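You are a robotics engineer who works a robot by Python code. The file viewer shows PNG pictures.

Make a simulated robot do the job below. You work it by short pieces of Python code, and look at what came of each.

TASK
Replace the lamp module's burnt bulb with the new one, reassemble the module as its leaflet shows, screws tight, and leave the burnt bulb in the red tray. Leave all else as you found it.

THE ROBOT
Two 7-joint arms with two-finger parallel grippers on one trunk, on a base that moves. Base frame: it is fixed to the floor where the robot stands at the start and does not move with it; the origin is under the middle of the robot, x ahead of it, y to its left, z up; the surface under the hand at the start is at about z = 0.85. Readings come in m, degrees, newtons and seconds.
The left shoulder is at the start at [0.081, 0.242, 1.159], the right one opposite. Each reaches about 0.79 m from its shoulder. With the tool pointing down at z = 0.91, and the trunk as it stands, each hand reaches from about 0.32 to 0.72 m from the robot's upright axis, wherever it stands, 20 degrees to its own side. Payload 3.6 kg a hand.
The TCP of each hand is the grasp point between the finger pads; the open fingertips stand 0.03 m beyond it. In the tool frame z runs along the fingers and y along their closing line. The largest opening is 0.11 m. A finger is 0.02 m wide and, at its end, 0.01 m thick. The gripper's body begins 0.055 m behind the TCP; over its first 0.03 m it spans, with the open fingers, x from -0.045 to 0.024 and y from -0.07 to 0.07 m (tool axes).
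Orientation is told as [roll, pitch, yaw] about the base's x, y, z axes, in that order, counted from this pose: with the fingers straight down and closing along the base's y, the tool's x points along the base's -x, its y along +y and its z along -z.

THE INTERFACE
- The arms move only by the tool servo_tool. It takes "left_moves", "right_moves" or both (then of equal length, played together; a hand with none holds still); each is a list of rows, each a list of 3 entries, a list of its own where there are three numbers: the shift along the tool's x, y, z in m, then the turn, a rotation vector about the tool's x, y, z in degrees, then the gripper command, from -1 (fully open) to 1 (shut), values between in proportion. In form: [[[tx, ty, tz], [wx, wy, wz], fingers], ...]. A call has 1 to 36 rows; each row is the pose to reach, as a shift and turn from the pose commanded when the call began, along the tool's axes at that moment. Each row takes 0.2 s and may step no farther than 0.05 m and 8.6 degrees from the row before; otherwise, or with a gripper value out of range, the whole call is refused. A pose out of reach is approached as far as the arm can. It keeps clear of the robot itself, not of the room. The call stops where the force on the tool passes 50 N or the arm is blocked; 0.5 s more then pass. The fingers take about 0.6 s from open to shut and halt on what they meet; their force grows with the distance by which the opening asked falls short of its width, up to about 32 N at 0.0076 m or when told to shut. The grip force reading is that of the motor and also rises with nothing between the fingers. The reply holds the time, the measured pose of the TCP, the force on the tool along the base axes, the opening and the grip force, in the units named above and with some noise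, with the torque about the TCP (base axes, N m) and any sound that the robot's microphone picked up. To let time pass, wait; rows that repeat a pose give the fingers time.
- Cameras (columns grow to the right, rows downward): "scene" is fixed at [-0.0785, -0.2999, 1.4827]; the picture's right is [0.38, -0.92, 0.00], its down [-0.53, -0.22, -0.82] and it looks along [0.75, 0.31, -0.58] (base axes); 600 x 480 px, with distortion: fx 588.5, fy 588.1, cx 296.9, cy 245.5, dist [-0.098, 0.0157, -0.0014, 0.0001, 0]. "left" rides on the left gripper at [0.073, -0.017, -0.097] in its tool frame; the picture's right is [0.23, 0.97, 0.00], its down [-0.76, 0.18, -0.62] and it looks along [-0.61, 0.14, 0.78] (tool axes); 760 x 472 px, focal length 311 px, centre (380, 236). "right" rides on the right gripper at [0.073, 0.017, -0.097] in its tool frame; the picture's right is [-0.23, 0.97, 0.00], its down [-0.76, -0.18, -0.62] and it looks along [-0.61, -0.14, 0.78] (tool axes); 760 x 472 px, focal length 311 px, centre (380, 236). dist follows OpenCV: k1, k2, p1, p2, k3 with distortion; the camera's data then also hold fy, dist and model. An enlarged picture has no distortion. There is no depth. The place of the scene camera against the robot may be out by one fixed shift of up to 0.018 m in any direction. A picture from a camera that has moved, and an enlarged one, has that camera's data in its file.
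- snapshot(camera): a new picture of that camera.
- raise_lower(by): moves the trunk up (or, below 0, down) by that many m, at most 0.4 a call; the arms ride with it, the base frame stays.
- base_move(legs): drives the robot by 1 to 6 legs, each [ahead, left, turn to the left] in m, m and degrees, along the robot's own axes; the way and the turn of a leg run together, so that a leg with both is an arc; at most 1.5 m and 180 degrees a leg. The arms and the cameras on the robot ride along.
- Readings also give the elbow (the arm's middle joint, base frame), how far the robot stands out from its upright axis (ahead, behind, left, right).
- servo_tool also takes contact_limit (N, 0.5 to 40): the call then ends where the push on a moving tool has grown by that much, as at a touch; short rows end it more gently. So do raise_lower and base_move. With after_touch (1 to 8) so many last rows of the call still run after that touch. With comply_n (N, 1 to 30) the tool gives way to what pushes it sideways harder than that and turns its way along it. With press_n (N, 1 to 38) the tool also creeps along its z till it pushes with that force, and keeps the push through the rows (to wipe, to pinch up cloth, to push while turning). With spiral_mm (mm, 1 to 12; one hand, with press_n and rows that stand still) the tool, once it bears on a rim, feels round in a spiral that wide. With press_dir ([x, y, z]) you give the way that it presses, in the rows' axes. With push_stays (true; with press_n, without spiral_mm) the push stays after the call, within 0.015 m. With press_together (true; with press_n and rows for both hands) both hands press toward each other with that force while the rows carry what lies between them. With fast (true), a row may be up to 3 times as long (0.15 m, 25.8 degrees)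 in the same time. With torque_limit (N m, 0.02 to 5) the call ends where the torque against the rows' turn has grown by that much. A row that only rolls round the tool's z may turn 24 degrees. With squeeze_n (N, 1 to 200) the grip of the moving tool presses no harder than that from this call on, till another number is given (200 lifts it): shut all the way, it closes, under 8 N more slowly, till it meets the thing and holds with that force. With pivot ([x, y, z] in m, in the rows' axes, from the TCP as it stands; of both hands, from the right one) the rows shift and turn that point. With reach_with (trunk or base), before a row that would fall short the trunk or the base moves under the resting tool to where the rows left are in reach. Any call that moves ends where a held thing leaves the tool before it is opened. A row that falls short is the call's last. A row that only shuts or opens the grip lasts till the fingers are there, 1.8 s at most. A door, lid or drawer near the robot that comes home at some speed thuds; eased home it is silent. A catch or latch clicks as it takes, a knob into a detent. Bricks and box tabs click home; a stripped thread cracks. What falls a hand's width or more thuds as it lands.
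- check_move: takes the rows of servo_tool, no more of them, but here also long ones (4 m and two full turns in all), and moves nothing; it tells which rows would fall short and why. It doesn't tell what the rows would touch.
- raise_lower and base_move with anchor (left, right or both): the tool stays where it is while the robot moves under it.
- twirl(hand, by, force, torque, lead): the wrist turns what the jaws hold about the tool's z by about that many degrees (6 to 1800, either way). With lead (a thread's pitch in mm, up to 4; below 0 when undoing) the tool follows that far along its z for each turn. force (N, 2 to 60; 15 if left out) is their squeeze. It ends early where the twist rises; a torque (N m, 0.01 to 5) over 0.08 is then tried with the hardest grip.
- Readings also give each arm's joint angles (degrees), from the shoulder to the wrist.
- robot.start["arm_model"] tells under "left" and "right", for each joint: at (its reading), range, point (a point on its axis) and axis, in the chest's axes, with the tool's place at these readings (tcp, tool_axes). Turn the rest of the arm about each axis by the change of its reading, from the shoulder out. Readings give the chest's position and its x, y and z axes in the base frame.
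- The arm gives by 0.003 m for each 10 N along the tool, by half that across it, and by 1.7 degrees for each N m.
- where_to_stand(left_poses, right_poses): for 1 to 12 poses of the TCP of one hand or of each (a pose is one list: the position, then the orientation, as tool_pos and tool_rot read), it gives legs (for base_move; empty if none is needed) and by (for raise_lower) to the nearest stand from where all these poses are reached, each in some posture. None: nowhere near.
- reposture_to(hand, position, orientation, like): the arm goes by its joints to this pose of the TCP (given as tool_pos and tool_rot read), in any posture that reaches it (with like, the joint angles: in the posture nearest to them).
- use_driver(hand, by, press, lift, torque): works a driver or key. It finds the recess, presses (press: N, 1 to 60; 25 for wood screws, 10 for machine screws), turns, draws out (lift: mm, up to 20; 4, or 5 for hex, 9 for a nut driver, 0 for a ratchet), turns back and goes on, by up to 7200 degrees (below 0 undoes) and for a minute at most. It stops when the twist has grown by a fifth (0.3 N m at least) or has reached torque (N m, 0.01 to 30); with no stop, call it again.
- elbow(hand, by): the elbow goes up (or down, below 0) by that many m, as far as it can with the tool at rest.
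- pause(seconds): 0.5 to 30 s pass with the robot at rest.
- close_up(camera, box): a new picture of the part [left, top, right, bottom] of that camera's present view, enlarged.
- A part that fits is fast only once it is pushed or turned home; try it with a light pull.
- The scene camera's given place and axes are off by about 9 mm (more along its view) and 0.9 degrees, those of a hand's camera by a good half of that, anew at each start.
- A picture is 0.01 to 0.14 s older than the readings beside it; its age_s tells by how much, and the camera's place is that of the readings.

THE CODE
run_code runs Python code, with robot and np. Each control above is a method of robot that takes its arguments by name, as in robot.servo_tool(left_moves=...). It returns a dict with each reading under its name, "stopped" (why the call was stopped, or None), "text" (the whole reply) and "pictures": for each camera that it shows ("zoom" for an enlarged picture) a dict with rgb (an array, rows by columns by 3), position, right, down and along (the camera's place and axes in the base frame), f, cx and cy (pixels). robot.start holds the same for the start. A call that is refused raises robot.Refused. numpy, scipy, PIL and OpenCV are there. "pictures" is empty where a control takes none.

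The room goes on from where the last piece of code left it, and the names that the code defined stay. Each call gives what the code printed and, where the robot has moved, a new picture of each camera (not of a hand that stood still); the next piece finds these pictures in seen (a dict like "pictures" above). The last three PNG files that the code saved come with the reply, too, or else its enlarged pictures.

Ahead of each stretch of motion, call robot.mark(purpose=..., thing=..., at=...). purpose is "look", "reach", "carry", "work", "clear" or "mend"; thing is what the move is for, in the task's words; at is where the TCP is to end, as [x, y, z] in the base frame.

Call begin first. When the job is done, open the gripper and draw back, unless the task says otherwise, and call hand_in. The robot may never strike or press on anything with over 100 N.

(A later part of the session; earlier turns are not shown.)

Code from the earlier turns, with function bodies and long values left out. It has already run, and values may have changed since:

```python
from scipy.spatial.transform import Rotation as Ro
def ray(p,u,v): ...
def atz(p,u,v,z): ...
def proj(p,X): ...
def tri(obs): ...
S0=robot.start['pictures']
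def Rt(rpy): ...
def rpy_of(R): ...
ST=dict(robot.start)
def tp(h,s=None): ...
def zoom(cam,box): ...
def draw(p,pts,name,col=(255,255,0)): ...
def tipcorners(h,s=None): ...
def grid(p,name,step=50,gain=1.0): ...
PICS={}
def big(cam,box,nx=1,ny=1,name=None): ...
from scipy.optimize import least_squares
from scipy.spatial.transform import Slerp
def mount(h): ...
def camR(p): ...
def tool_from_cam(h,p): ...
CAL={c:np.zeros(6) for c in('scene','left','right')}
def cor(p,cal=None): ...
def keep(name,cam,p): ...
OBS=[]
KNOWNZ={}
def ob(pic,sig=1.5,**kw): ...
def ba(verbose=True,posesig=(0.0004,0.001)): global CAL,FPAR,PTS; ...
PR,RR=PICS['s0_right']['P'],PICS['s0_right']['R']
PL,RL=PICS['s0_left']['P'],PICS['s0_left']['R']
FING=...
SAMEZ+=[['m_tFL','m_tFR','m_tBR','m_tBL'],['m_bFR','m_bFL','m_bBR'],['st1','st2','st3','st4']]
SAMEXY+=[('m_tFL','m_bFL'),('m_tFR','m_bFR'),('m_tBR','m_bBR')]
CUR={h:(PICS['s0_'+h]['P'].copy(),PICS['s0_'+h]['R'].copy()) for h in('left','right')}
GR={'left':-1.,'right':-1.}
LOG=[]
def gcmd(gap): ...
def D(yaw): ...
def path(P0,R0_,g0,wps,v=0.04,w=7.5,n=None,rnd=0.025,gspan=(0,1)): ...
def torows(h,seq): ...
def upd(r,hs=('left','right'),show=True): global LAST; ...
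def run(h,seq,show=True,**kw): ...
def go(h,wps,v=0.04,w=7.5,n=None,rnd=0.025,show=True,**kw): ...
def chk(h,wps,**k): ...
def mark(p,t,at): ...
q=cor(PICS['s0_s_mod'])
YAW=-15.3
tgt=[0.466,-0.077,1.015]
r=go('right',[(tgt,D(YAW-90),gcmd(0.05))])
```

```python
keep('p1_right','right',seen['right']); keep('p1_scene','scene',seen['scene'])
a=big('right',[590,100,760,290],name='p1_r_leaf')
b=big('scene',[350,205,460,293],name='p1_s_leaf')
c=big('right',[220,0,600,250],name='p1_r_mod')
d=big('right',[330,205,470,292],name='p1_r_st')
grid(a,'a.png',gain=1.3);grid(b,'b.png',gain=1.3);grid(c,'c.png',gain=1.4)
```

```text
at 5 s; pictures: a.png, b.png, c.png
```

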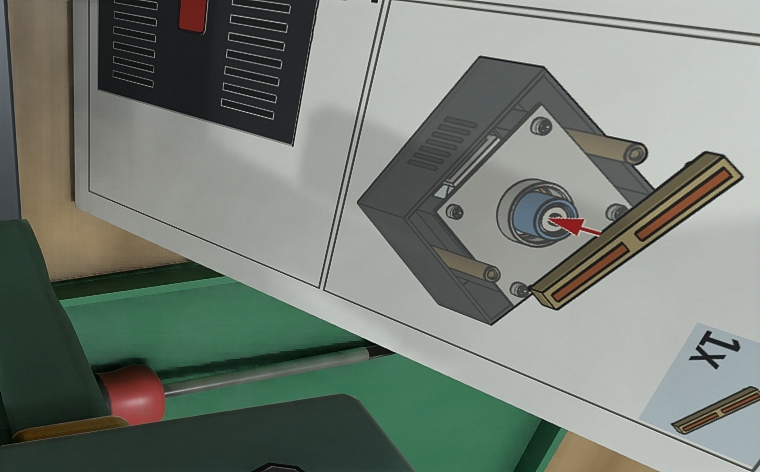

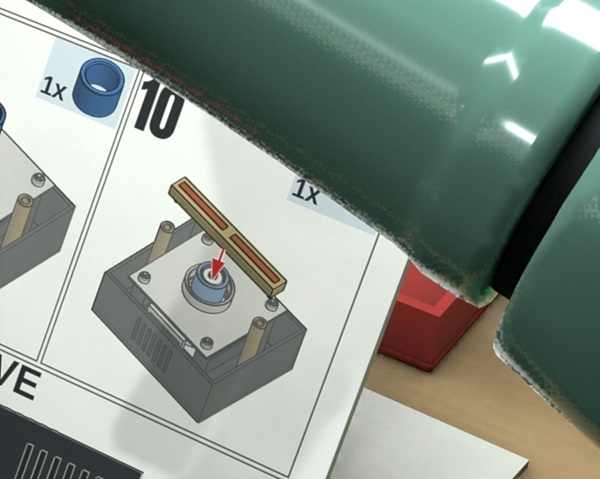

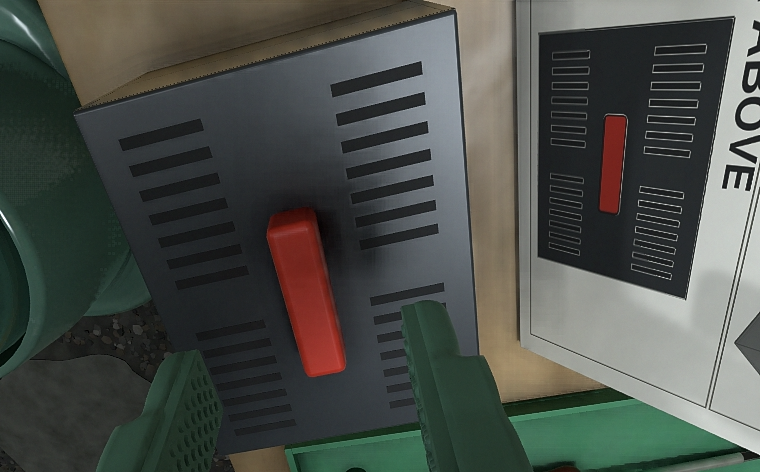

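```python
print(CUR['left'][0],rpy_of(CUR['left'][1]))
print('red tray corner',atz(cor(PICS['p1_s_leaf']),432,372,0.85),atz(cor(PICS['p1_s_leaf']),380,353,0.85),atz(cor(PICS['p1_s_leaf']),485,305,0.85))
print('leaf foot',atz(cor(PICS['p1_s_leaf']),528,460,0.852))
def fk(h,s):
    m=robot.start['arm_model'][h]; q=np.array(s[h+'_joint angles'])-m['at']
    P=np.array(m['tcp']); R=np.array(m['tool_axes']).T
    for i in range(6,-1,-1):
        Q=Ro.from_rotvec(np.radians(q[i])*np.array(m['axis'][i])).as_matrix(); c=np.array(m['point'][i])
        P=c+Q@(P-c); R=Q@R
    C=np.array(s['chest axes']).T
    return np.array(s['chest position'])+C@P,C@R
print(fk('right',ST)[0],fk('right',robot.start)[0],fk('left',ST)[0])
grid(PICS['p1_r_st'],'a.png',gain=1.5)
e=big('right',[280,140,470,258],name='p1_r_fing'); grid(e,'b.png',gain=1.8)
e=big('scene',[255,245,355,325],name='p1_s_fing'); grid(e,'c.png',gain=1.8)
```

```text
[0.5422 0.1231 1.102 ] [-0.0557 -0.015   0.2604]
red tray corner [ 0.7465 -0.1979  0.85  ] [ 0.75   -0.1802  0.85  ] [ 0.7886 -0.2062  0.85  ]
leaf foot [ 0.7117 -0.2353  0.852 ]
[ 0.4658 -0.0773  1.0142] [ 0.3346 -0.2399  1.1057] [0.5422 0.1226 1.1015]
at 5 s; pictures: a.png, b.png, c.png
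```

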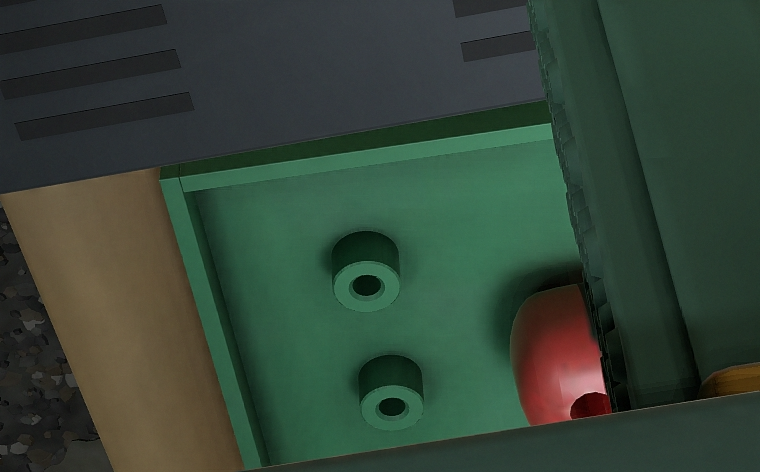

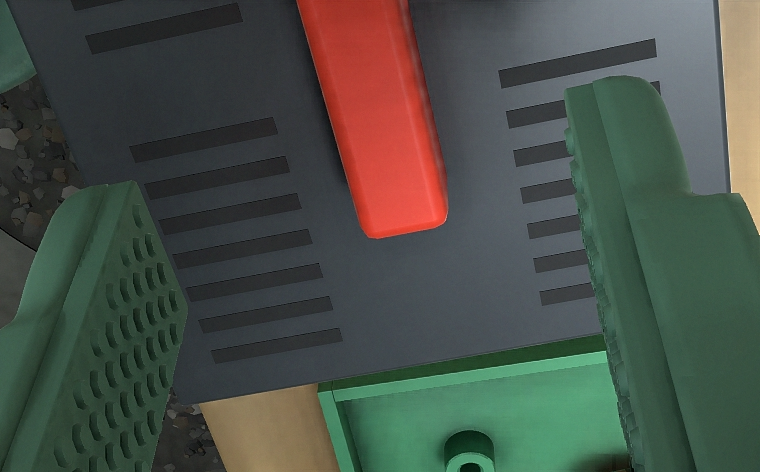

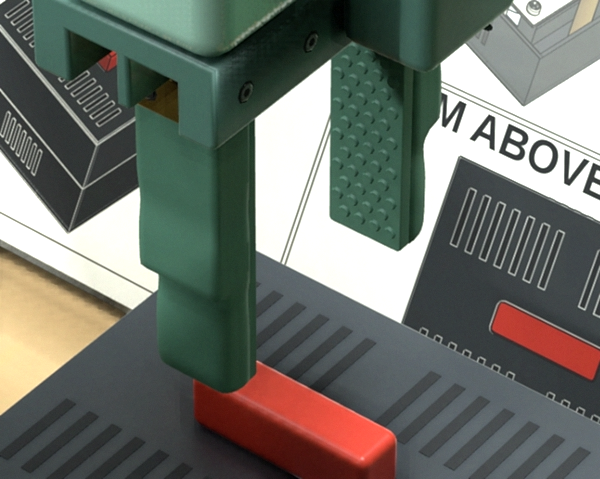

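```python
P1,R1=PICS['p1_right']['P'],PICS['p1_right']['R']
ob('p1_r_mod',m_tFL=(75,111),m_tBL=(456,11),sl1=(119,141),sl2=(203,131))
ob('p1_r_st',st1=(367,286),st2=(392,406),trFL=(161,180))
ob('s0_r_mod',sl1=(672,218),sl2=(618,295)); ob('s0_s_mod',sl1=(80,163),sl2=(132,129))
SAMEZ[0]+=['sl1','sl2']
FING+=[('p1_r_fing',P1,R1,.0503,1,-1,135,181,3),('p1_r_fing',P1,R1,.0503,-1,-1,187,308,3),('p1_r_fing',P1,R1,.0503,1,1,565,89,3),
 ('p1_s_fing',P1,R1,.0503,1,1,331,217,2),('p1_s_fing',P1,R1,.0503,-1,1,399,250,2)]
KNOWNZ['m_bFR']=(0.85,0.003)
ba(posesig=(0.0008,0.001))
q=cor(PICS['p1_r_mod'])
for z in(0.948,0.950,0.952): print(z,[atz(q,u,v,z) for u,v in [(268,226),(314,219),(309,376),(346,371)]])
```

```text
cost 39.444159774821344 n 73 finger [0.0095 0.0298]
scene [ 4.9668 -4.0263 -2.4643] [-0.7377 -0.8564  0.4332] sd [2.27 2.47 2.19] [0.17 0.17 0.14]
left [-2.8206 -3.3001  8.2971] [ 0.1005  0.0147 -0.3223] sd [0.95 1.11 0.91] [0.38 0.33 0.25]
right [ 3.9383  1.4363 -3.3162] [ 0.1807  0.1191 -0.0922] sd [0.47 0.77 0.86] [0.18 0.15 0.13]
dhole [ 0.4452 -0.2548  0.8837] [1.8 0.7 2.8]
lfBL [0.6438 0.2249 0.8457] [4.3 3.3 5.6]
m_bBR [ 0.4974 -0.1493  0.8498] [1.  0.6 1.5]
m_bFL [ 0.4312 -0.003   0.8498] [0.7 0.7 1.5]
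m_bFR [ 0.3982 -0.122   0.8498] [0.7 0.6 1.5]
m_tBL [ 0.5304 -0.0311  0.9347] [0.9 0.6 1.2]
m_tBR [ 0.4974 -0.1493  0.9347] [1.  0.5 1.2]
m_tFL [ 0.4314 -0.0032  0.9347] [0.7 0.6 1.2]
m_tFR [ 0.3983 -0.1222  0.9347] [0.7 0.5 1.2]
sl1 [ 0.4384 -0.0142  0.935 ] [0.7 0.6 1.2]
sl2 [ 0.4605 -0.0231  0.9351] [0.7 0.6 1.2]
st1 [ 0.4127 -0.2224  0.8614] [0.7 0.6 1.5]
st2 [ 0.402  -0.2568  0.8613] [0.7 0.7 1.5]
st3 [ 0.3913 -0.2911  0.8614] [0.8 0.8 1.5]
st4 [ 0.3806 -0.3257  0.8614] [0.9 0.9 1.5]
trFL [ 0.39   -0.179   0.8619] [0.6 0.6 1.4]
  big s0_s_mod m_tBR [-0.8  3. ]
  big p1_r_mod m_tFL [-2.7  2.2]
  big s0_r_mod ('f', 1, 1) [0.3 3.4]
  big s0_r_mod ('f', -1, 1) [-1. -8.]
  big s0_l_fing ('f', -1, -1) [-0.4  6.3]
  big s0_s_lf ('f', -1, 1) [ 2.2 -5.2]
  big s0_s_mod ('f', 1, 1) [3.2 0.3]
  big s0_s_drv ('f', 1, -1) [ 0.1 -4.2]
  big p1_r_fing ('f', 1, -1) [ 3.8 -0.7]
  big p1_r_fing ('f', -1, -1) [3.8 0.8]
  big p1_r_fing ('f', 1, 1) [-3.2  3.1]
  big p1_s_fing ('f', 1, 1) [-3.   1.2]
  big p1_s_fing ('f', -1, 1) [-3.5  0.9]
pose noise [0.001  0.0005 0.0012 0.0002 0.0003 0.0001]
0.948 [array([ 0.4658, -0.0511,  0.948 ]), array([ 0.4779, -0.0555,  0.948 ]), array([ 0.4523, -0.0989,  0.948 ]), array([ 0.4639, -0.1029,  0.948 ])]
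0.95 [array([ 0.4663, -0.0507,  0.95  ]), array([ 0.4783, -0.0549,  0.95  ]), array([ 0.453 , -0.0978,  0.95  ]), array([ 0.4644, -0.1018,  0.95  ])]
0.952 [array([ 0.4667, -0.0502,  0.952 ]), array([ 0.4786, -0.0544,  0.952 ]), array([ 0.4536, -0.0968,  0.952 ]), array([ 0.4649, -0.1007,  0.952 ])]
at 5 s; pictures: none, as the robot has not moved
```

```python
q=cor(PICS['s0_right'])
TO=PTS['trFL'][:2].copy(); a_=np.radians(-17.2); TU=np.array([np.cos(a_),np.sin(a_)]); TV=np.array([np.sin(a_),-np.cos(a_)])
def uv(X): d=np.array(X)[:2]-TO; return np.array([d@TU,d@TV])
def tray(u,v,z): return np.array([*(TO+u*TU+v*TV),z])
for n,(u,v,z) in dict(tr2=(-2,89,.862),tr3=(127,305,.862),drv_end=(383,172,.868),drv_tip=(375,285,.862)).items():
    X=atz(q,u,v,z); print(n,X,uv(X))
qb=cor(PICS['s0_r_bulb'])
for u,v in[(128,192),(355,160)]:
    X=atz(qb,u,v,.858); print('bulb flange',X,uv(X))
YAW=-15.5; MC=np.array([0.4645,-0.0762])
g=np.array([0.465,-0.0763,0.967])
mark('reach','cover of the lamp module',g)
r=go('right',[(g,D(YAW-90),gcmd(0.03))],v=0.025)
mark('work','cover of the lamp module',g)
r=run('right',[(*CUR['right'],1.0)],squeeze_n=25)
COVER_GRIP=(CUR['right'][0].copy(),CUR['right'][1].copy(),ST['right_tool_pos'])
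```

```text
tr2 [ 0.2507 -0.62    0.862 ] [-0.0026  0.4624]
tr3 [ 0.5766 -0.7372  0.862 ] [0.3433 0.4781]
drv_end [ 0.4279 -0.2542  0.868 ] [0.0584 0.0606]
drv_tip [ 0.6233 -0.3112  0.862 ] [0.2619 0.0573]
bulb flange [ 0.4073 -0.5142  0.858 ] [0.1157 0.3151]
bulb flange [ 0.4116 -0.4568  0.858 ] [0.1028 0.259 ]
right t 6.5 pos [ 0.4651 -0.0753  0.9687] rpy [  -0.4   -0.  -105.6] read [0.4657, -0.0749, 0.9683] F [0.1, -0.6, -0.3] T [0.03, 0.02, -0.01] gap 0.0299 gf 0.1 j [88.1, 24.3, -75.5, 103.1, -143.3, 127.0, -43.0]
  >> ["right joints allow a turn about the tool's z of: [230.0, -140.0]"]
right t 7.9 pos [ 0.4665 -0.0743  0.968 ] rpy [   0.     0.2 -105.6] read [0.4656, -0.0748, 0.968] F [0.8, 0.0, -1.0] T [-0.06, 0.0, 0.01] gap 0.0135 gf 20.4 j [87.9, 24.4, -75.4, 103.5, -143.5, 126.7, -42.7]
  >> ["right joints allow a turn about the tool's z of: [230.0, -140.0]"]
at 8 s; pictures: scene, right
```

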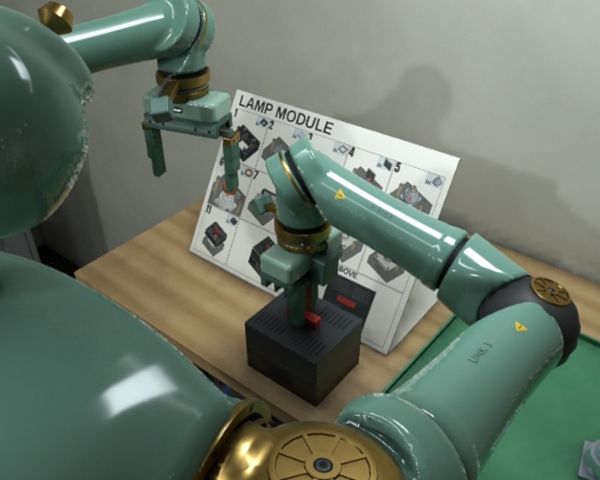

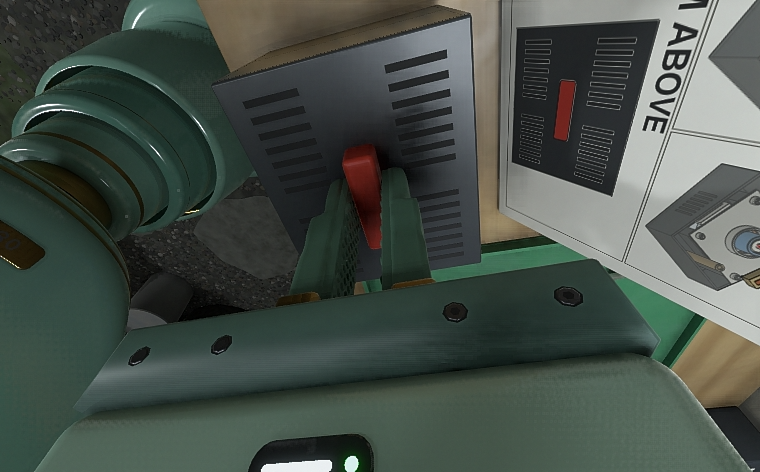

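```python
for t in LOG[-3:]: print([l for l in t.split('\n') if l.startswith(('right_tool','right_joint','chest'))])
print(fk('right',ST)[0],rpy_of(fk('right',ST)[1]))
HIST=[]
_upd=upd
def upd(r,hs=('left','right'),show=True):
    r=_upd(r,hs,show); HIST.append((r,{h:(CUR[h][0].copy(),CUR[h][1].copy()) for h in CUR})); return r
keep('p2_right','right',seen['right'])
a=big('scene',[375,150,465,222],name='p2_s_leaf'); grid(a,'a.png',gain=1.3)
c=big('right',[200,0,600,250],name='p2_r_mod'); grid(c,'b.png',gain=1.4)
print(seen['right']['position'],seen['right']['age_s'],c['position'],c['age_s'])
```

```text
['right_tool_pos: [0.4653, -0.0776, 1.0139]', 'right_tool_rot: [-0.1, 0.1, -105.2]', 'right_joint angles: [93.3, 24.2, -73.7, 102.9, -141.0, 131.8, -45.6]', 'chest position: [0.063, 0.0001, 1.1619]', 'chest axes: [[0.9852, 0.0, -0.1715], [0.0, 1.0, 0.0], [0.1715, 0.0, 0.9852]]']
['right_tool_pos: [0.4657, -0.0749, 0.9683]', 'right_tool_rot: [-0.3, 0.0, -105.5]', 'right_joint angles: [88.1, 24.3, -75.5, 103.1, -143.3, 127.0, -43.0]', 'chest position: [0.0629, 0.0001, 1.1619]', 'chest axes: [[0.9852, 0.0, -0.1714], [0.0, 1.0, 0.0], [0.1714, 0.0, 0.9852]]']
['right_tool_pos: [0.4656, -0.0748, 0.968]', 'right_tool_rot: [0.1, 0.3, -105.4]', 'right_joint angles: [87.9, 24.4, -75.4, 103.5, -143.5, 126.7, -42.7]', 'chest position: [0.0631, 0.0003, 1.1619]', 'chest axes: [[0.9852, 0.0002, -0.1716], [-0.0002, 1.0, -0.0001], [0.1716, 0.0001, 0.9852]]']
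[ 0.4661 -0.0746  0.9691] [   0.0699    0.3075 -105.3688]
[ 0.5022 -0.0088  1.0653] 0.051 [ 0.5022 -0.0088  1.0653] 0.051
at 8 s; pictures: a.png, b.png
```

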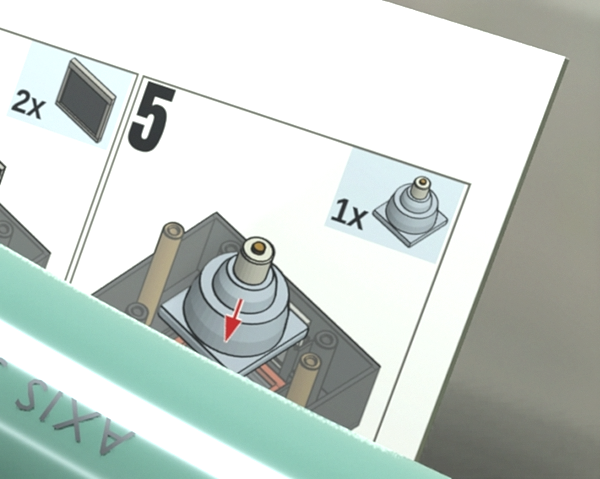

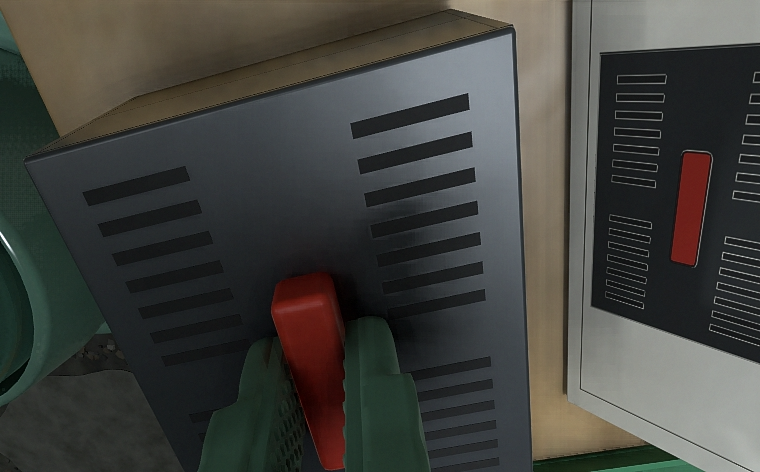

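```python
def est(h,r,p):
    Pc,Rc=tool_from_cam(h,p); Pr,Rr=tp(h,r); Pf,Rf=fk(h,r)
    return (0.4*Pc+0.4*Pr+0.2*Pf),Ro.from_matrix(np.array([Rc,Rr,Rf])).mean([.4,.4,.2]).as_matrix()
def upd(r,hs=('left','right'),show=True):
    global LAST
    LAST=r; LOG.append(r['text'])
    for k,v in r.items():
        if k!='pictures': ST[k]=v
    for h in('left','right'):
        p=r['pictures'].get(h) or robot.snapshot(camera=h)['pictures'][h]
        CUR[h]=est(h,ST,p)
        if show and h in hs: print(h,'t',r.get('time'),'pos',CUR[h][0],'rpy',rpy_of(CUR[h][1]).round(1),'F',r.get(h+'_ft_force'),'T',r.get(h+'_torque'),'gap',r.get(h+'_finger_gap'),'gf',r.get(h+'_grip_force'),'j',r.get(h+'_joint angles'))
    if r['stopped']: print('STOPPED:',r['stopped'])
    std=('time','left_','right_','trunk','robot x','stands','chest','left joints allow','right joints allow')
    ex=[l for l in r['text'].split('\n') if not l.startswith(std)]
    if ex: print('  >>',ex)
    HIST.append((r,{h:(CUR[h][0].copy(),CUR[h][1].copy()) for h in CUR}))
    return r
upd(LAST,('right',))
COVER_GRIP=(CUR['right'][0].copy(),CUR['right'][1].copy())
t=CUR['right'][0]+[0,0,0.065]
mark('carry','cover of the lamp module',t)
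r=go('right',[(t,None,None)],v=0.02)
```

```text
right t 7.9 pos [ 0.4661 -0.0746  0.9682] rpy [   0.1    0.3 -105.5] F [0.8, 0.0, -1.0] T [-0.06, 0.0, 0.01] gap 0.0135 gf 20.4 j [87.9, 24.4, -75.4, 103.5, -143.5, 126.7, -42.7]
right t 9.3 pos [ 0.4658 -0.074   1.0354] rpy [  -0.1    0.2 -105.5] F [-0.5, -0.7, -5.1] T [-0.03, -0.04, 0.02] gap 0.0135 gf 20.7 j [96.9, 23.7, -74.2, 102.0, -137.9, 132.0, -44.9]
at 9 s; pictures: scene, right
```

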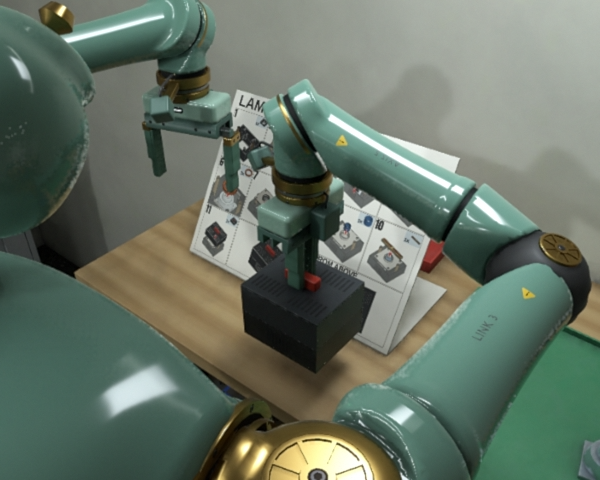

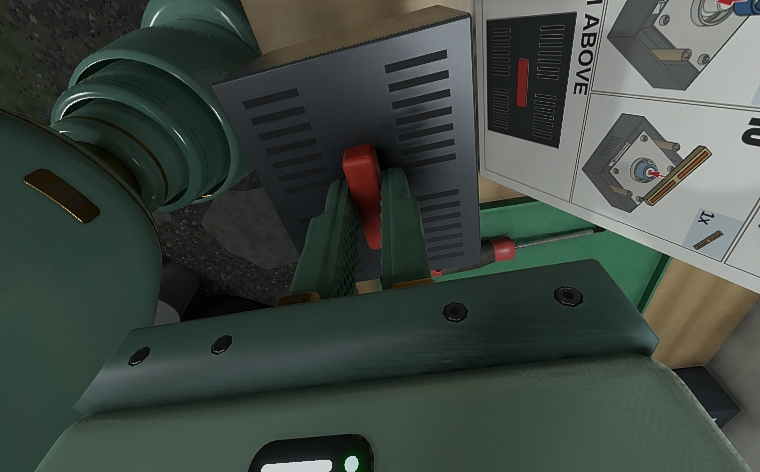

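```python
t=COVER_GRIP[0].copy()
mark('mend','lamp module',t)
r=go('right',[(t+[0,0,0.009],COVER_GRIP[1],None)],v=0.02)
r=go('right',[(t+[0,0,-0.004],COVER_GRIP[1],None)],v=0.003,contact_limit=3.5)
def online(p,u,v,A,d):
    o,e=ray(p,u,v); M=np.stack([e,-np.array(d,float)],1); s=np.linalg.lstsq(M,A-o,rcond=None)[0]; return A+s[1]*np.array(d,float)
print('seam',online(cor(PICS['s0_s_mod']),328,424,PTS['m_bFR'],[0,0,1]),online(cor(PICS['s0_r_mod']),622,122,PTS['m_bFL'],[0,0,1]))
for n,(u,v) in dict(BR=(387,355),BL=(190,252)).items(): print(n,atz(cor(PICS['s0_scene']),u,v,0.851))
print('leaf bottom',atz(cor(PICS['p1_r_mod']),520,345,0.851),atz(cor(PICS['p1_r_mod']),515,0,0.851))
```

```text
right t 10.6 pos [ 0.4677 -0.0759  0.9748] rpy [  -0.     0.2 -105.5] F [1.0, -0.1, -6.1] T [0.01, 0.0, 0.02] gap 0.0135 gf 21.3 j [88.9, 24.4, -75.4, 103.0, -142.7, 127.1, -43.1]
right t 12.0 pos [ 0.4654 -0.0756  0.9686] rpy [  -0.     0.3 -105.5] F [0.3, -0.3, -4.9] T [0.02, -0.04, -0.01] gap 0.0135 gf 20.6 j [88.1, 24.5, -75.7, 103.5, -143.1, 126.4, -42.4]
STOPPED: stopped in row 5 (right hand): the force on the tool changed by as much as was asked; the commanded pose now lies on the row's line, as far along as the tool got
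  >> ["stopped in row 5 (right hand): the force on the tool changed by as much as was asked; the commanded pose now lies on the row's line, as far along as the tool got"]
seam [ 0.3982 -0.122   0.892 ] [ 0.4312 -0.003   0.8891]
BR [ 0.5253 -0.1825  0.851 ]
BL [0.6373 0.2214 0.851 ]
leaf bottom [ 0.5237 -0.1839  0.851 ] [ 0.5619 -0.0481  0.851 ]
at 12 s; pictures: scene, right
```

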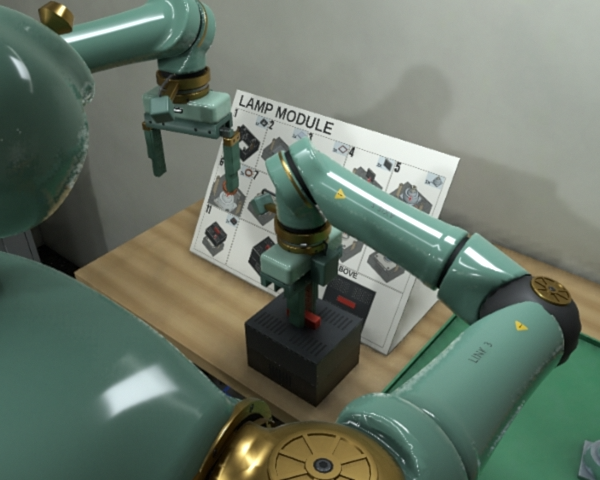

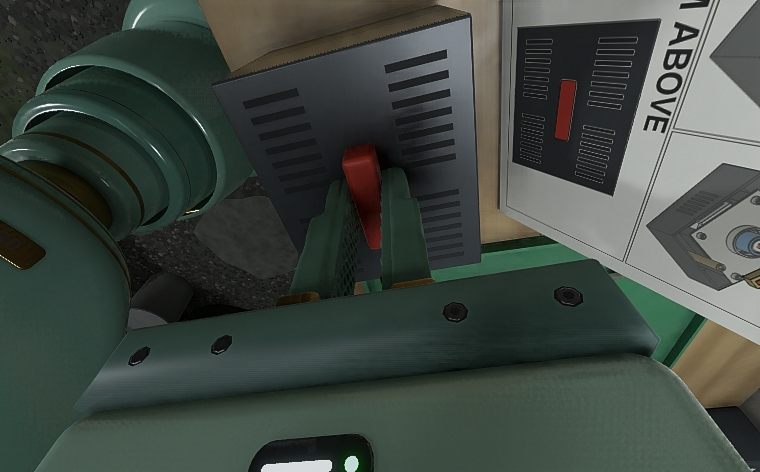

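```python
a_=np.radians(YAW); XP=np.array([np.cos(a_),np.sin(a_),0]); YP=np.array([-np.sin(a_),np.cos(a_),0]); ZP=np.array([0,0,1.])
def mod(x,y,z): return np.array([MC[0],MC[1],0])+x*XP+y*YP+z*ZP
def frame(z,x):
    z=np.array(z,float);z/=np.linalg.norm(z);x=np.array(x,float);x=x-z*(x@z);x/=np.linalg.norm(x);return np.stack([x,np.cross(z,x),z],1)
th=np.radians(30)
RH=frame(-YP*np.cos(th)-ZP*np.sin(th),ZP)
pre=mod(0,0.0645+0.04,0.877+0.012)
wps=[(mod(0,0.15,0.95),Slerp([0,1],Ro.from_matrix([CUR['left'][1],RH]))(0.9).as_matrix(),-1),(pre,RH,-1)]
print(chk('left',wps))
print(robot.where_to_stand(left_poses=[list(pre)+list(rpy_of(RH))])['text'])
```

```text
every row is in reach
legs: []
by: -0.1
at 12 s; pictures: scene
```

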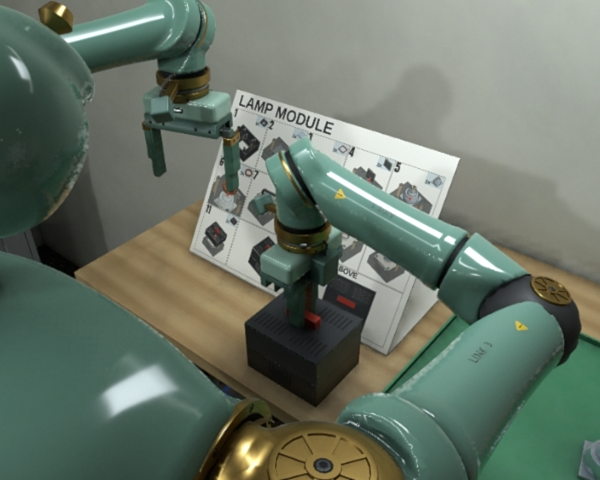

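```python
gl=mod(0,0.0645,0.877)
print(chk('left',wps+[(gl,RH,-1)]))
mark('reach','base of the lamp module',pre)
r=go('left',wps)
print(r['left_elbow'],r['right_ft_force'])
```

```text
every row is in reach
left t 16.0 pos [0.4908 0.0231 0.8911] rpy [ 0.  59.9 74.4] F [0.5, 0.7, 0.1] T [0.0, -0.01, -0.02] gap 0.1102 gf 0.1 j [73.4, 32.2, -81.2, 83.0, 145.3, -65.3, 118.9]
[0.3337, 0.384, 1.04] [0.3, 0.4, -3.7]
at 16 s; pictures: scene, left
```

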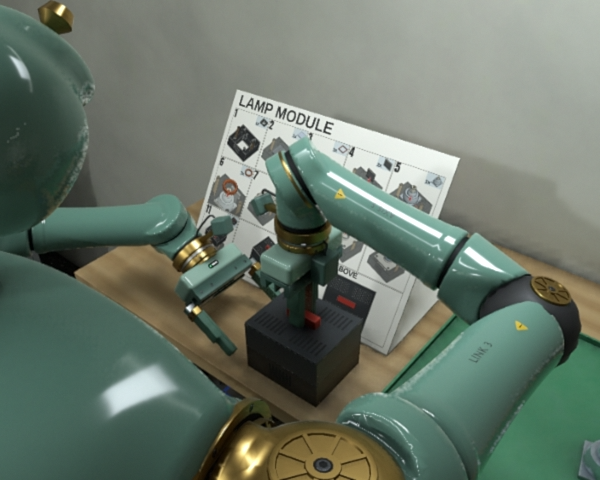

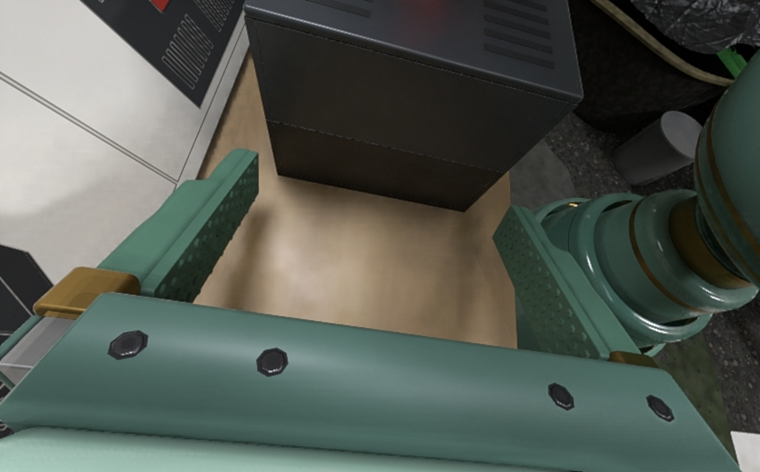

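```python
def keep(name,cam,p):
    q=dict(p); q['cam']=cam
    if cam!='scene':
        # camera place from the averaged tool pose
        P,R=CUR[cam]; c,M=mount(cam); q['P'],q['R']=P.copy(),R.copy()
        q['position']=P+R@c; q['right'],q['down'],q['along']=(R@M).T
    PICS[name]=q; return q
a=big('left',[220,0,600,236],name='p3_l_mod'); grid(a,'a.png',gain=2.0)
b=big('scene',[190,255,330,367],name='p3_s'); grid(b,'b.png',gain=1.6)
c=big('right',[200,0,600,250],name='p3_r_mod'); grid(c,'c.png',gain=1.4)
```

```text
at 16 s; pictures: a.png, b.png, c.png
```

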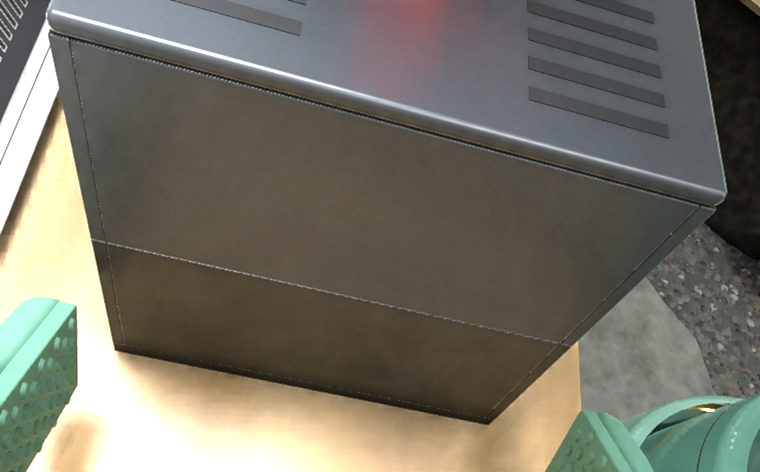

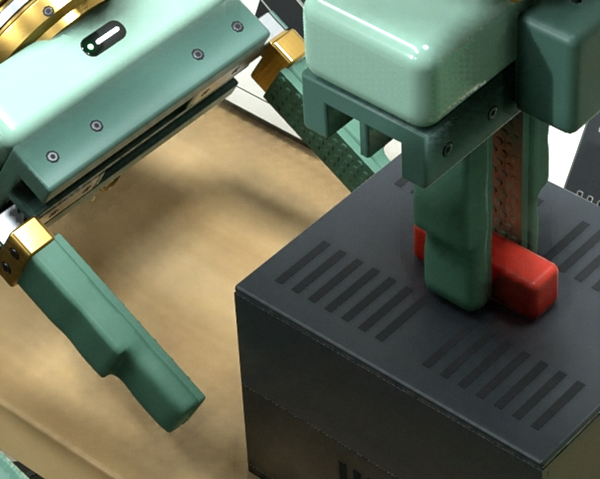

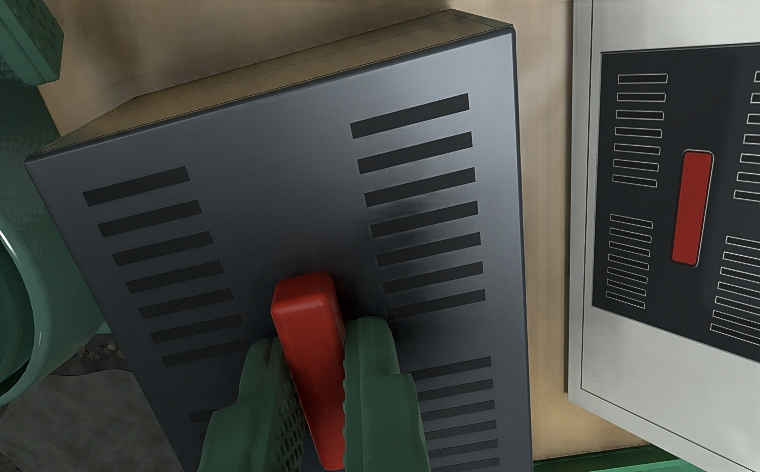

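```python
P3,R3=PICS['p3_l_mod']['P'],PICS['p3_l_mod']['R']
ob('p3_l_mod',m_bBL=(115,350),m_bFL=(489,424),m_sBL=(92,238),m_sFL=(572,347),sl1=(669,138),sl2=(529,99))
ob('p3_r_mod',m_bBL=(450,9),m_bFL=(133,97),sl1=(82,193),sl2=(189,181))
ob('p3_s',m_bFL=(249,468),m_sFL=(243,385),sl1=(276,282),sl2=(330,244))
SAMEZ[1]+=['m_bBL']; SAMEZ+=[['m_sBL','m_sFL']]; SAMEXY+=[('m_sBL','m_bBL'),('m_sFL','m_bFL'),('m_tBL','m_bBL')]
FING+=[('p3_l_mod',P3,R3,.11,1,-1,77,306,2),('p3_l_mod',P3,R3,.11,1,1,581,411,2),('p3_s',P3,R3,.11,1,1,205,397,2)]
ba(posesig=(0.0007,0.0015))
q=cor(PICS['p3_l_mod'])
for n,(u,v,z) in dict(bB=(115,350,.85),bF=(489,424,.85),sB=(92,238,.89),sF=(572,347,.89)).items():
    X=atz(q,u,v,z); print(n,X,R3.T@(X-P3))
```

```text
cost 62.20463630059252 n 106 finger [0.0095 0.0295]
scene [ 4.0024 -1.392  -0.6367] [-0.5302 -0.7652  0.2099] sd [2.06 2.26 2.02] [0.15 0.15 0.13]
left [-2.4629 -3.5689  7.6942] [-0.0105 -0.1222 -0.1681] sd [0.73 0.84 0.71] [0.3  0.25 0.17]
right [ 3.8708  0.8898 -3.7608] [-0.092   0.1505 -0.0948] sd [0.44 0.67 0.73] [0.16 0.14 0.12]
dhole [ 0.4452 -0.2551  0.8859] [1.8 0.6 2.6]
lfBL [0.6448 0.2247 0.8457] [3.9 2.9 5.2]
m_bBL [ 0.5309 -0.0312  0.8507] [0.6 0.5 0.9]
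m_bBR [ 0.4984 -0.1497  0.8507] [0.8 0.5 0.9]
m_bFL [ 0.4319 -0.0036  0.8508] [0.5 0.5 0.8]
m_bFR [ 0.3989 -0.1226  0.8507] [0.6 0.5 0.8]
m_sBL [ 0.531  -0.0313  0.892 ] [0.6 0.5 0.8]
m_sFL [ 0.4318 -0.0035  0.8919] [0.5 0.5 0.8]
m_tBL [ 0.5309 -0.0313  0.9351] [0.6 0.5 0.8]
m_tBR [ 0.4984 -0.1497  0.9351] [0.8 0.5 0.8]
m_tFL [ 0.432  -0.0037  0.9351] [0.5 0.5 0.7]
m_tFR [ 0.3989 -0.1227  0.935 ] [0.5 0.5 0.8]
sl1 [ 0.4388 -0.0148  0.9357] [0.4 0.4 0.7]
sl2 [ 0.461  -0.0233  0.9351] [0.4 0.4 0.7]
st1 [ 0.4132 -0.2229  0.8629] [0.6 0.6 1.1]
st2 [ 0.4025 -0.2572  0.8628] [0.6 0.7 1.1]
st3 [ 0.3919 -0.2914  0.8629] [0.8 0.8 1.1]
st4 [ 0.3812 -0.3258  0.8629] [0.8 0.8 1.1]
trFL [ 0.3906 -0.1796  0.8631] [0.5 0.5 1. ]
  big s0_s_mod m_tFL [-0.7 -3.3]
  big s0_s_mod m_tBR [-0.5  3.1]
  big p1_r_mod m_tFL [-2.3  2.3]
  big p3_l_mod sl2 [ 0.1 -4.6]
  big p3_r_mod sl2 [-0.2 -3.1]
  big p3_s m_bFL [2.5 2. ]
  big s0_r_mod ('f', 1, 1) [0.1 4.2]
  big s0_r_mod ('f', -1, 1) [-1.4 -7.5]
  big s0_l_fing ('f', -1, -1) [0.  8.3]
  big s0_s_lf ('f', 1, 1) [-0.2 -5. ]
  big s0_s_lf ('f', -1, 1) [ 0.8 -7.6]
  big s0_s_drv ('f', 1, -1) [ 1.1 -3.6]
  big p1_r_fing ('f', 1, -1) [ 3.8 -0.3]
  big p1_r_fing ('f', -1, -1) [3.8 0.8]
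  big p1_r_fing ('f', 1, 1) [-3.4  3.8]
  big p1_s_fing ('f', 1, 1) [-5.2  2. ]
  big p1_s_fing ('f', -1, 1) [-5.5  1.9]
  big p3_s ('f', 1, 1) [ 4.3 -3.1]
pose noise [0.0005 0.0006 0.0012 0.0005 0.0005 0.0003]
bB [ 0.5315 -0.031   0.85  ] [-0.0149 -0.0538  0.0562]
bF [ 0.4322 -0.0038  0.85  ] [-0.0146  0.0491  0.0567]
sB [ 0.5317 -0.0325  0.89  ] [ 0.0204 -0.0543  0.0374]
sF [ 0.4313 -0.0042  0.89  ] [0.0203 0.0499 0.0372]
at 16 s; pictures: none, as the robot has not moved
```

```python
MC=np.array([0.465,-0.0768])
P,R=CUR['left']
side=-0.0022*R[:,1]
xo=(P+side-mod(0,0,0))@XP
print(xo)
gl=mod(xo,0.0635,0.877)
mark('reach','base of the lamp module',gl)
r=go('left',[(mod(xo,0.092,0.885),RH,-1),(gl,RH,-1)],v=0.012,rnd=0.008,contact_limit=6)
if not r['stopped']:
    mark('work','base of the lamp module',gl)
    r=run('left',[(*CUR['left'],1.0)],squeeze_n=200)
    print(r['right_ft_force'])
```

```text
0.0003156564052850609
left t 18.2 pos [ 0.483  -0.0153  0.877 ] rpy [ 0.1 59.9 74.4] F [0.0, 0.3, 0.3] T [0.02, 0.0, 0.01] gap 0.1102 gf 0.0 j [72.2, 27.1, -82.4, 81.4, 141.4, -61.1, 119.5]
left t 19.2 pos [ 0.4827 -0.0153  0.8772] rpy [ 0.1 59.9 74.4] F [-0.2, 0.8, 0.7] T [-0.23, -0.08, -0.04] gap 0.1038 gf 32.1 j [72.2, 27.1, -82.4, 81.5, 141.4, -61.1, 119.6]
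[0.9, -0.4, -4.4]
at 19 s; pictures: scene, left
```

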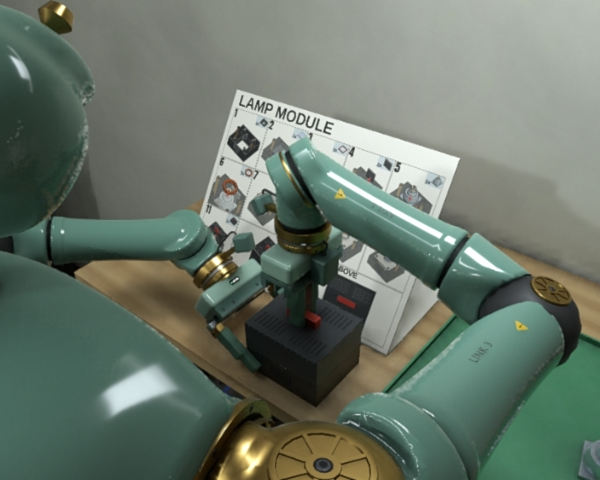

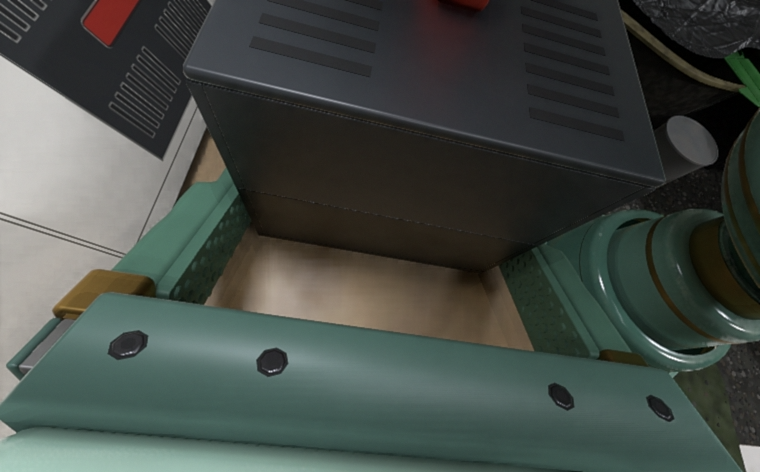

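```python
COVER_GRIP=(CUR['right'][0].copy(),CUR['right'][1].copy())
t=CUR['right'][0]+[0,0,0.016]
mark('work','cover of the lamp module',t)
r=go('right',[(t,None,None)],v=0.003,contact_limit=20,squeeze_n=200)
print(r['left_ft_force'],r['left_torque'],CUR['left'][0])
```

```text
right t 20.9 pos [ 0.4654 -0.0766  0.9857] rpy [   0.     0.2 -105.6] F [0.2, -0.5, -0.1] T [-0.01, 0.0, -0.02] gap 0.0135 gf 20.3 j [90.2, 24.6, -75.3, 103.5, -141.7, 127.8, -42.9]
  >> ['heard: pop']
[0.0, 0.5, 0.5] [0.01, 0.09, 0.01] [ 0.4827 -0.0156  0.8772]
at 21 s; pictures: scene, right
```

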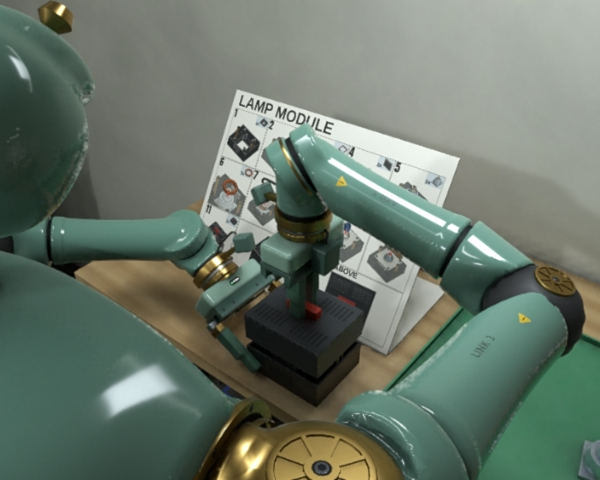

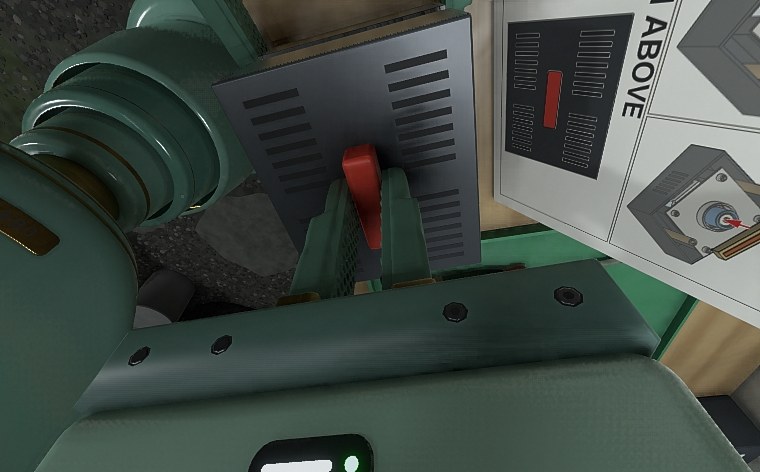

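```python
a=big('left',[150,20,680,349],name='p4_l'); grid(a,'a.png',gain=2.2)
b=big('scene',[235,290,375,402],name='p4_s'); grid(b,'b.png',gain=2)
cp=tray(0.082,0.402,0.94)
print(cp)
P=CUR['right'][0]
wps=[(P+[0,0,0.05],None,None),(mod(-0.005,-0.06,1.04),D(YAW-85),None),(tray(0.082,0.39,1.02),D(-17.2),None),(cp,D(-17.2),None)]
print(chk('right',wps))
```

```text
[ 0.3494 -0.5873  0.94  ]
right hand would fall short: row 14, 15, 16, 17, 18 (row 14: joint 7 at its end (1 is at the shoulder); short by 0.01 m and 2.0 degrees; another posture of the arm reaches the last pose; with reach_with the robot looks for a place from which the rows are in reach)
at 21 s; pictures: scene, a.png, b.png
```

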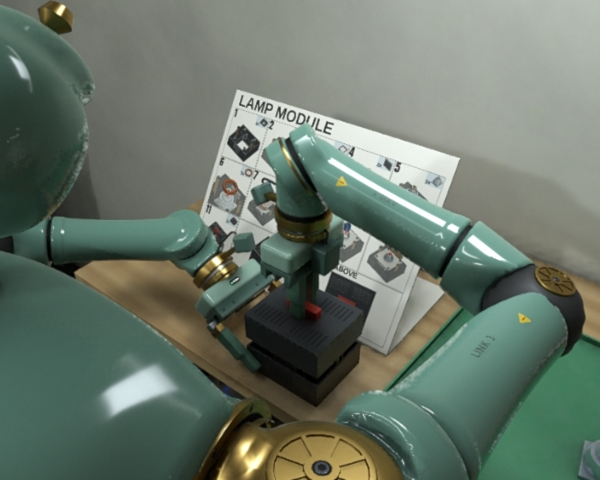

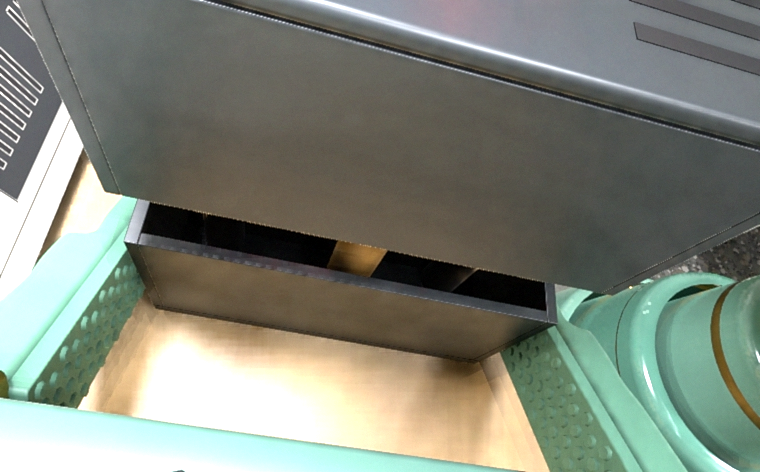

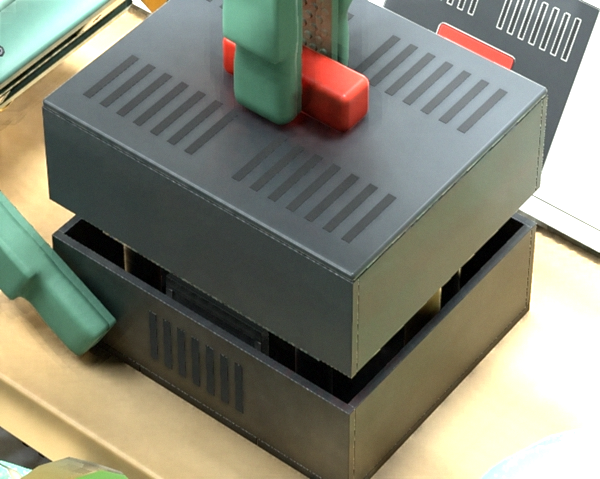

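```python
cp=tray(0.238,0.175,0.94)
P=CUR['right'][0]
wps=[(P+[0,0,0.055],None,None),(mod(-0.005,-0.13,1.04),None,None),(cp+[-0.01,0.02,0.05],D(-107.2),None),(cp,D(-107.2),None)]
c=chk('right',wps+[(cp-[0,0,0.015],None,None)]); print(cp,c)
if c.startswith('every'):
    mark('carry','cover of the lamp module',cp-[0,0,0.012])
    r=go('right',wps,rnd=0.02)
    keep('p5_right','right',r['pictures']['right']); keep('p5_scene','scene',r['pictures']['scene'])
    r=go('right',[(cp-[0,0,0.018],None,None)],v=0.004,contact_limit=2.5)
```

```text
[ 0.5656 -0.4166  0.94  ] every row is in reach
right t 24.2 pos [ 0.5665 -0.4135  0.9423] rpy [   0.3   -0.1 -106.9] F [0.1, -0.7, -0.9] T [-0.01, -0.03, -0.02] gap 0.0135 gf 19.9 j [89.3, 54.5, -77.6, 74.3, -133.6, 111.8, -90.6]
Traceback (most recent call last):
  File "code25", line 9, in <module>
    keep('p5_right','right',r['pictures']['right']); keep('p5_scene','scene',r['pictures']['scene'])
                            ~~~~~~~~~~~~~^^^^^^^^^
KeyError: 'right'
at 24 s; pictures: scene, right
```

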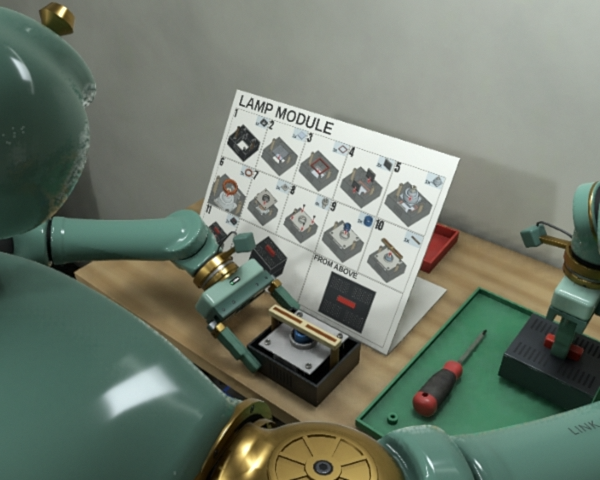

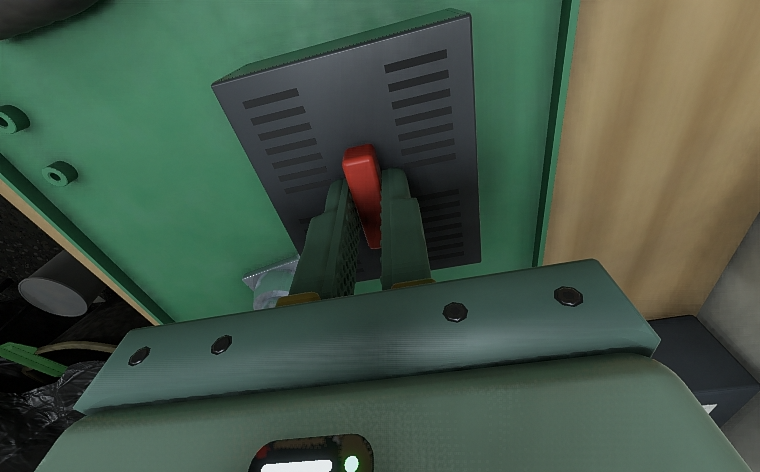

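```python
keep('p5_right','right',seen['right']); keep('p5_scene','scene',seen['scene'])
a=big('scene',[245,295,370,395],name='p5_s_mod'); grid(a,'a.png',gain=1.2)
b=big('scene',[390,200,520,304],name='p5_s_red'); grid(b,'b.png',gain=1.2)
c=big('left',[150,0,680,329],name='p5_l'); grid(c,'c.png',gain=1.2)
d=big('right',[0,80,180,192],name='p5_r_st')
e=big('scene',[400,300,520,420],name='p5_s_drv')
```

```text
at 24 s; pictures: a.png, b.png, c.png
```

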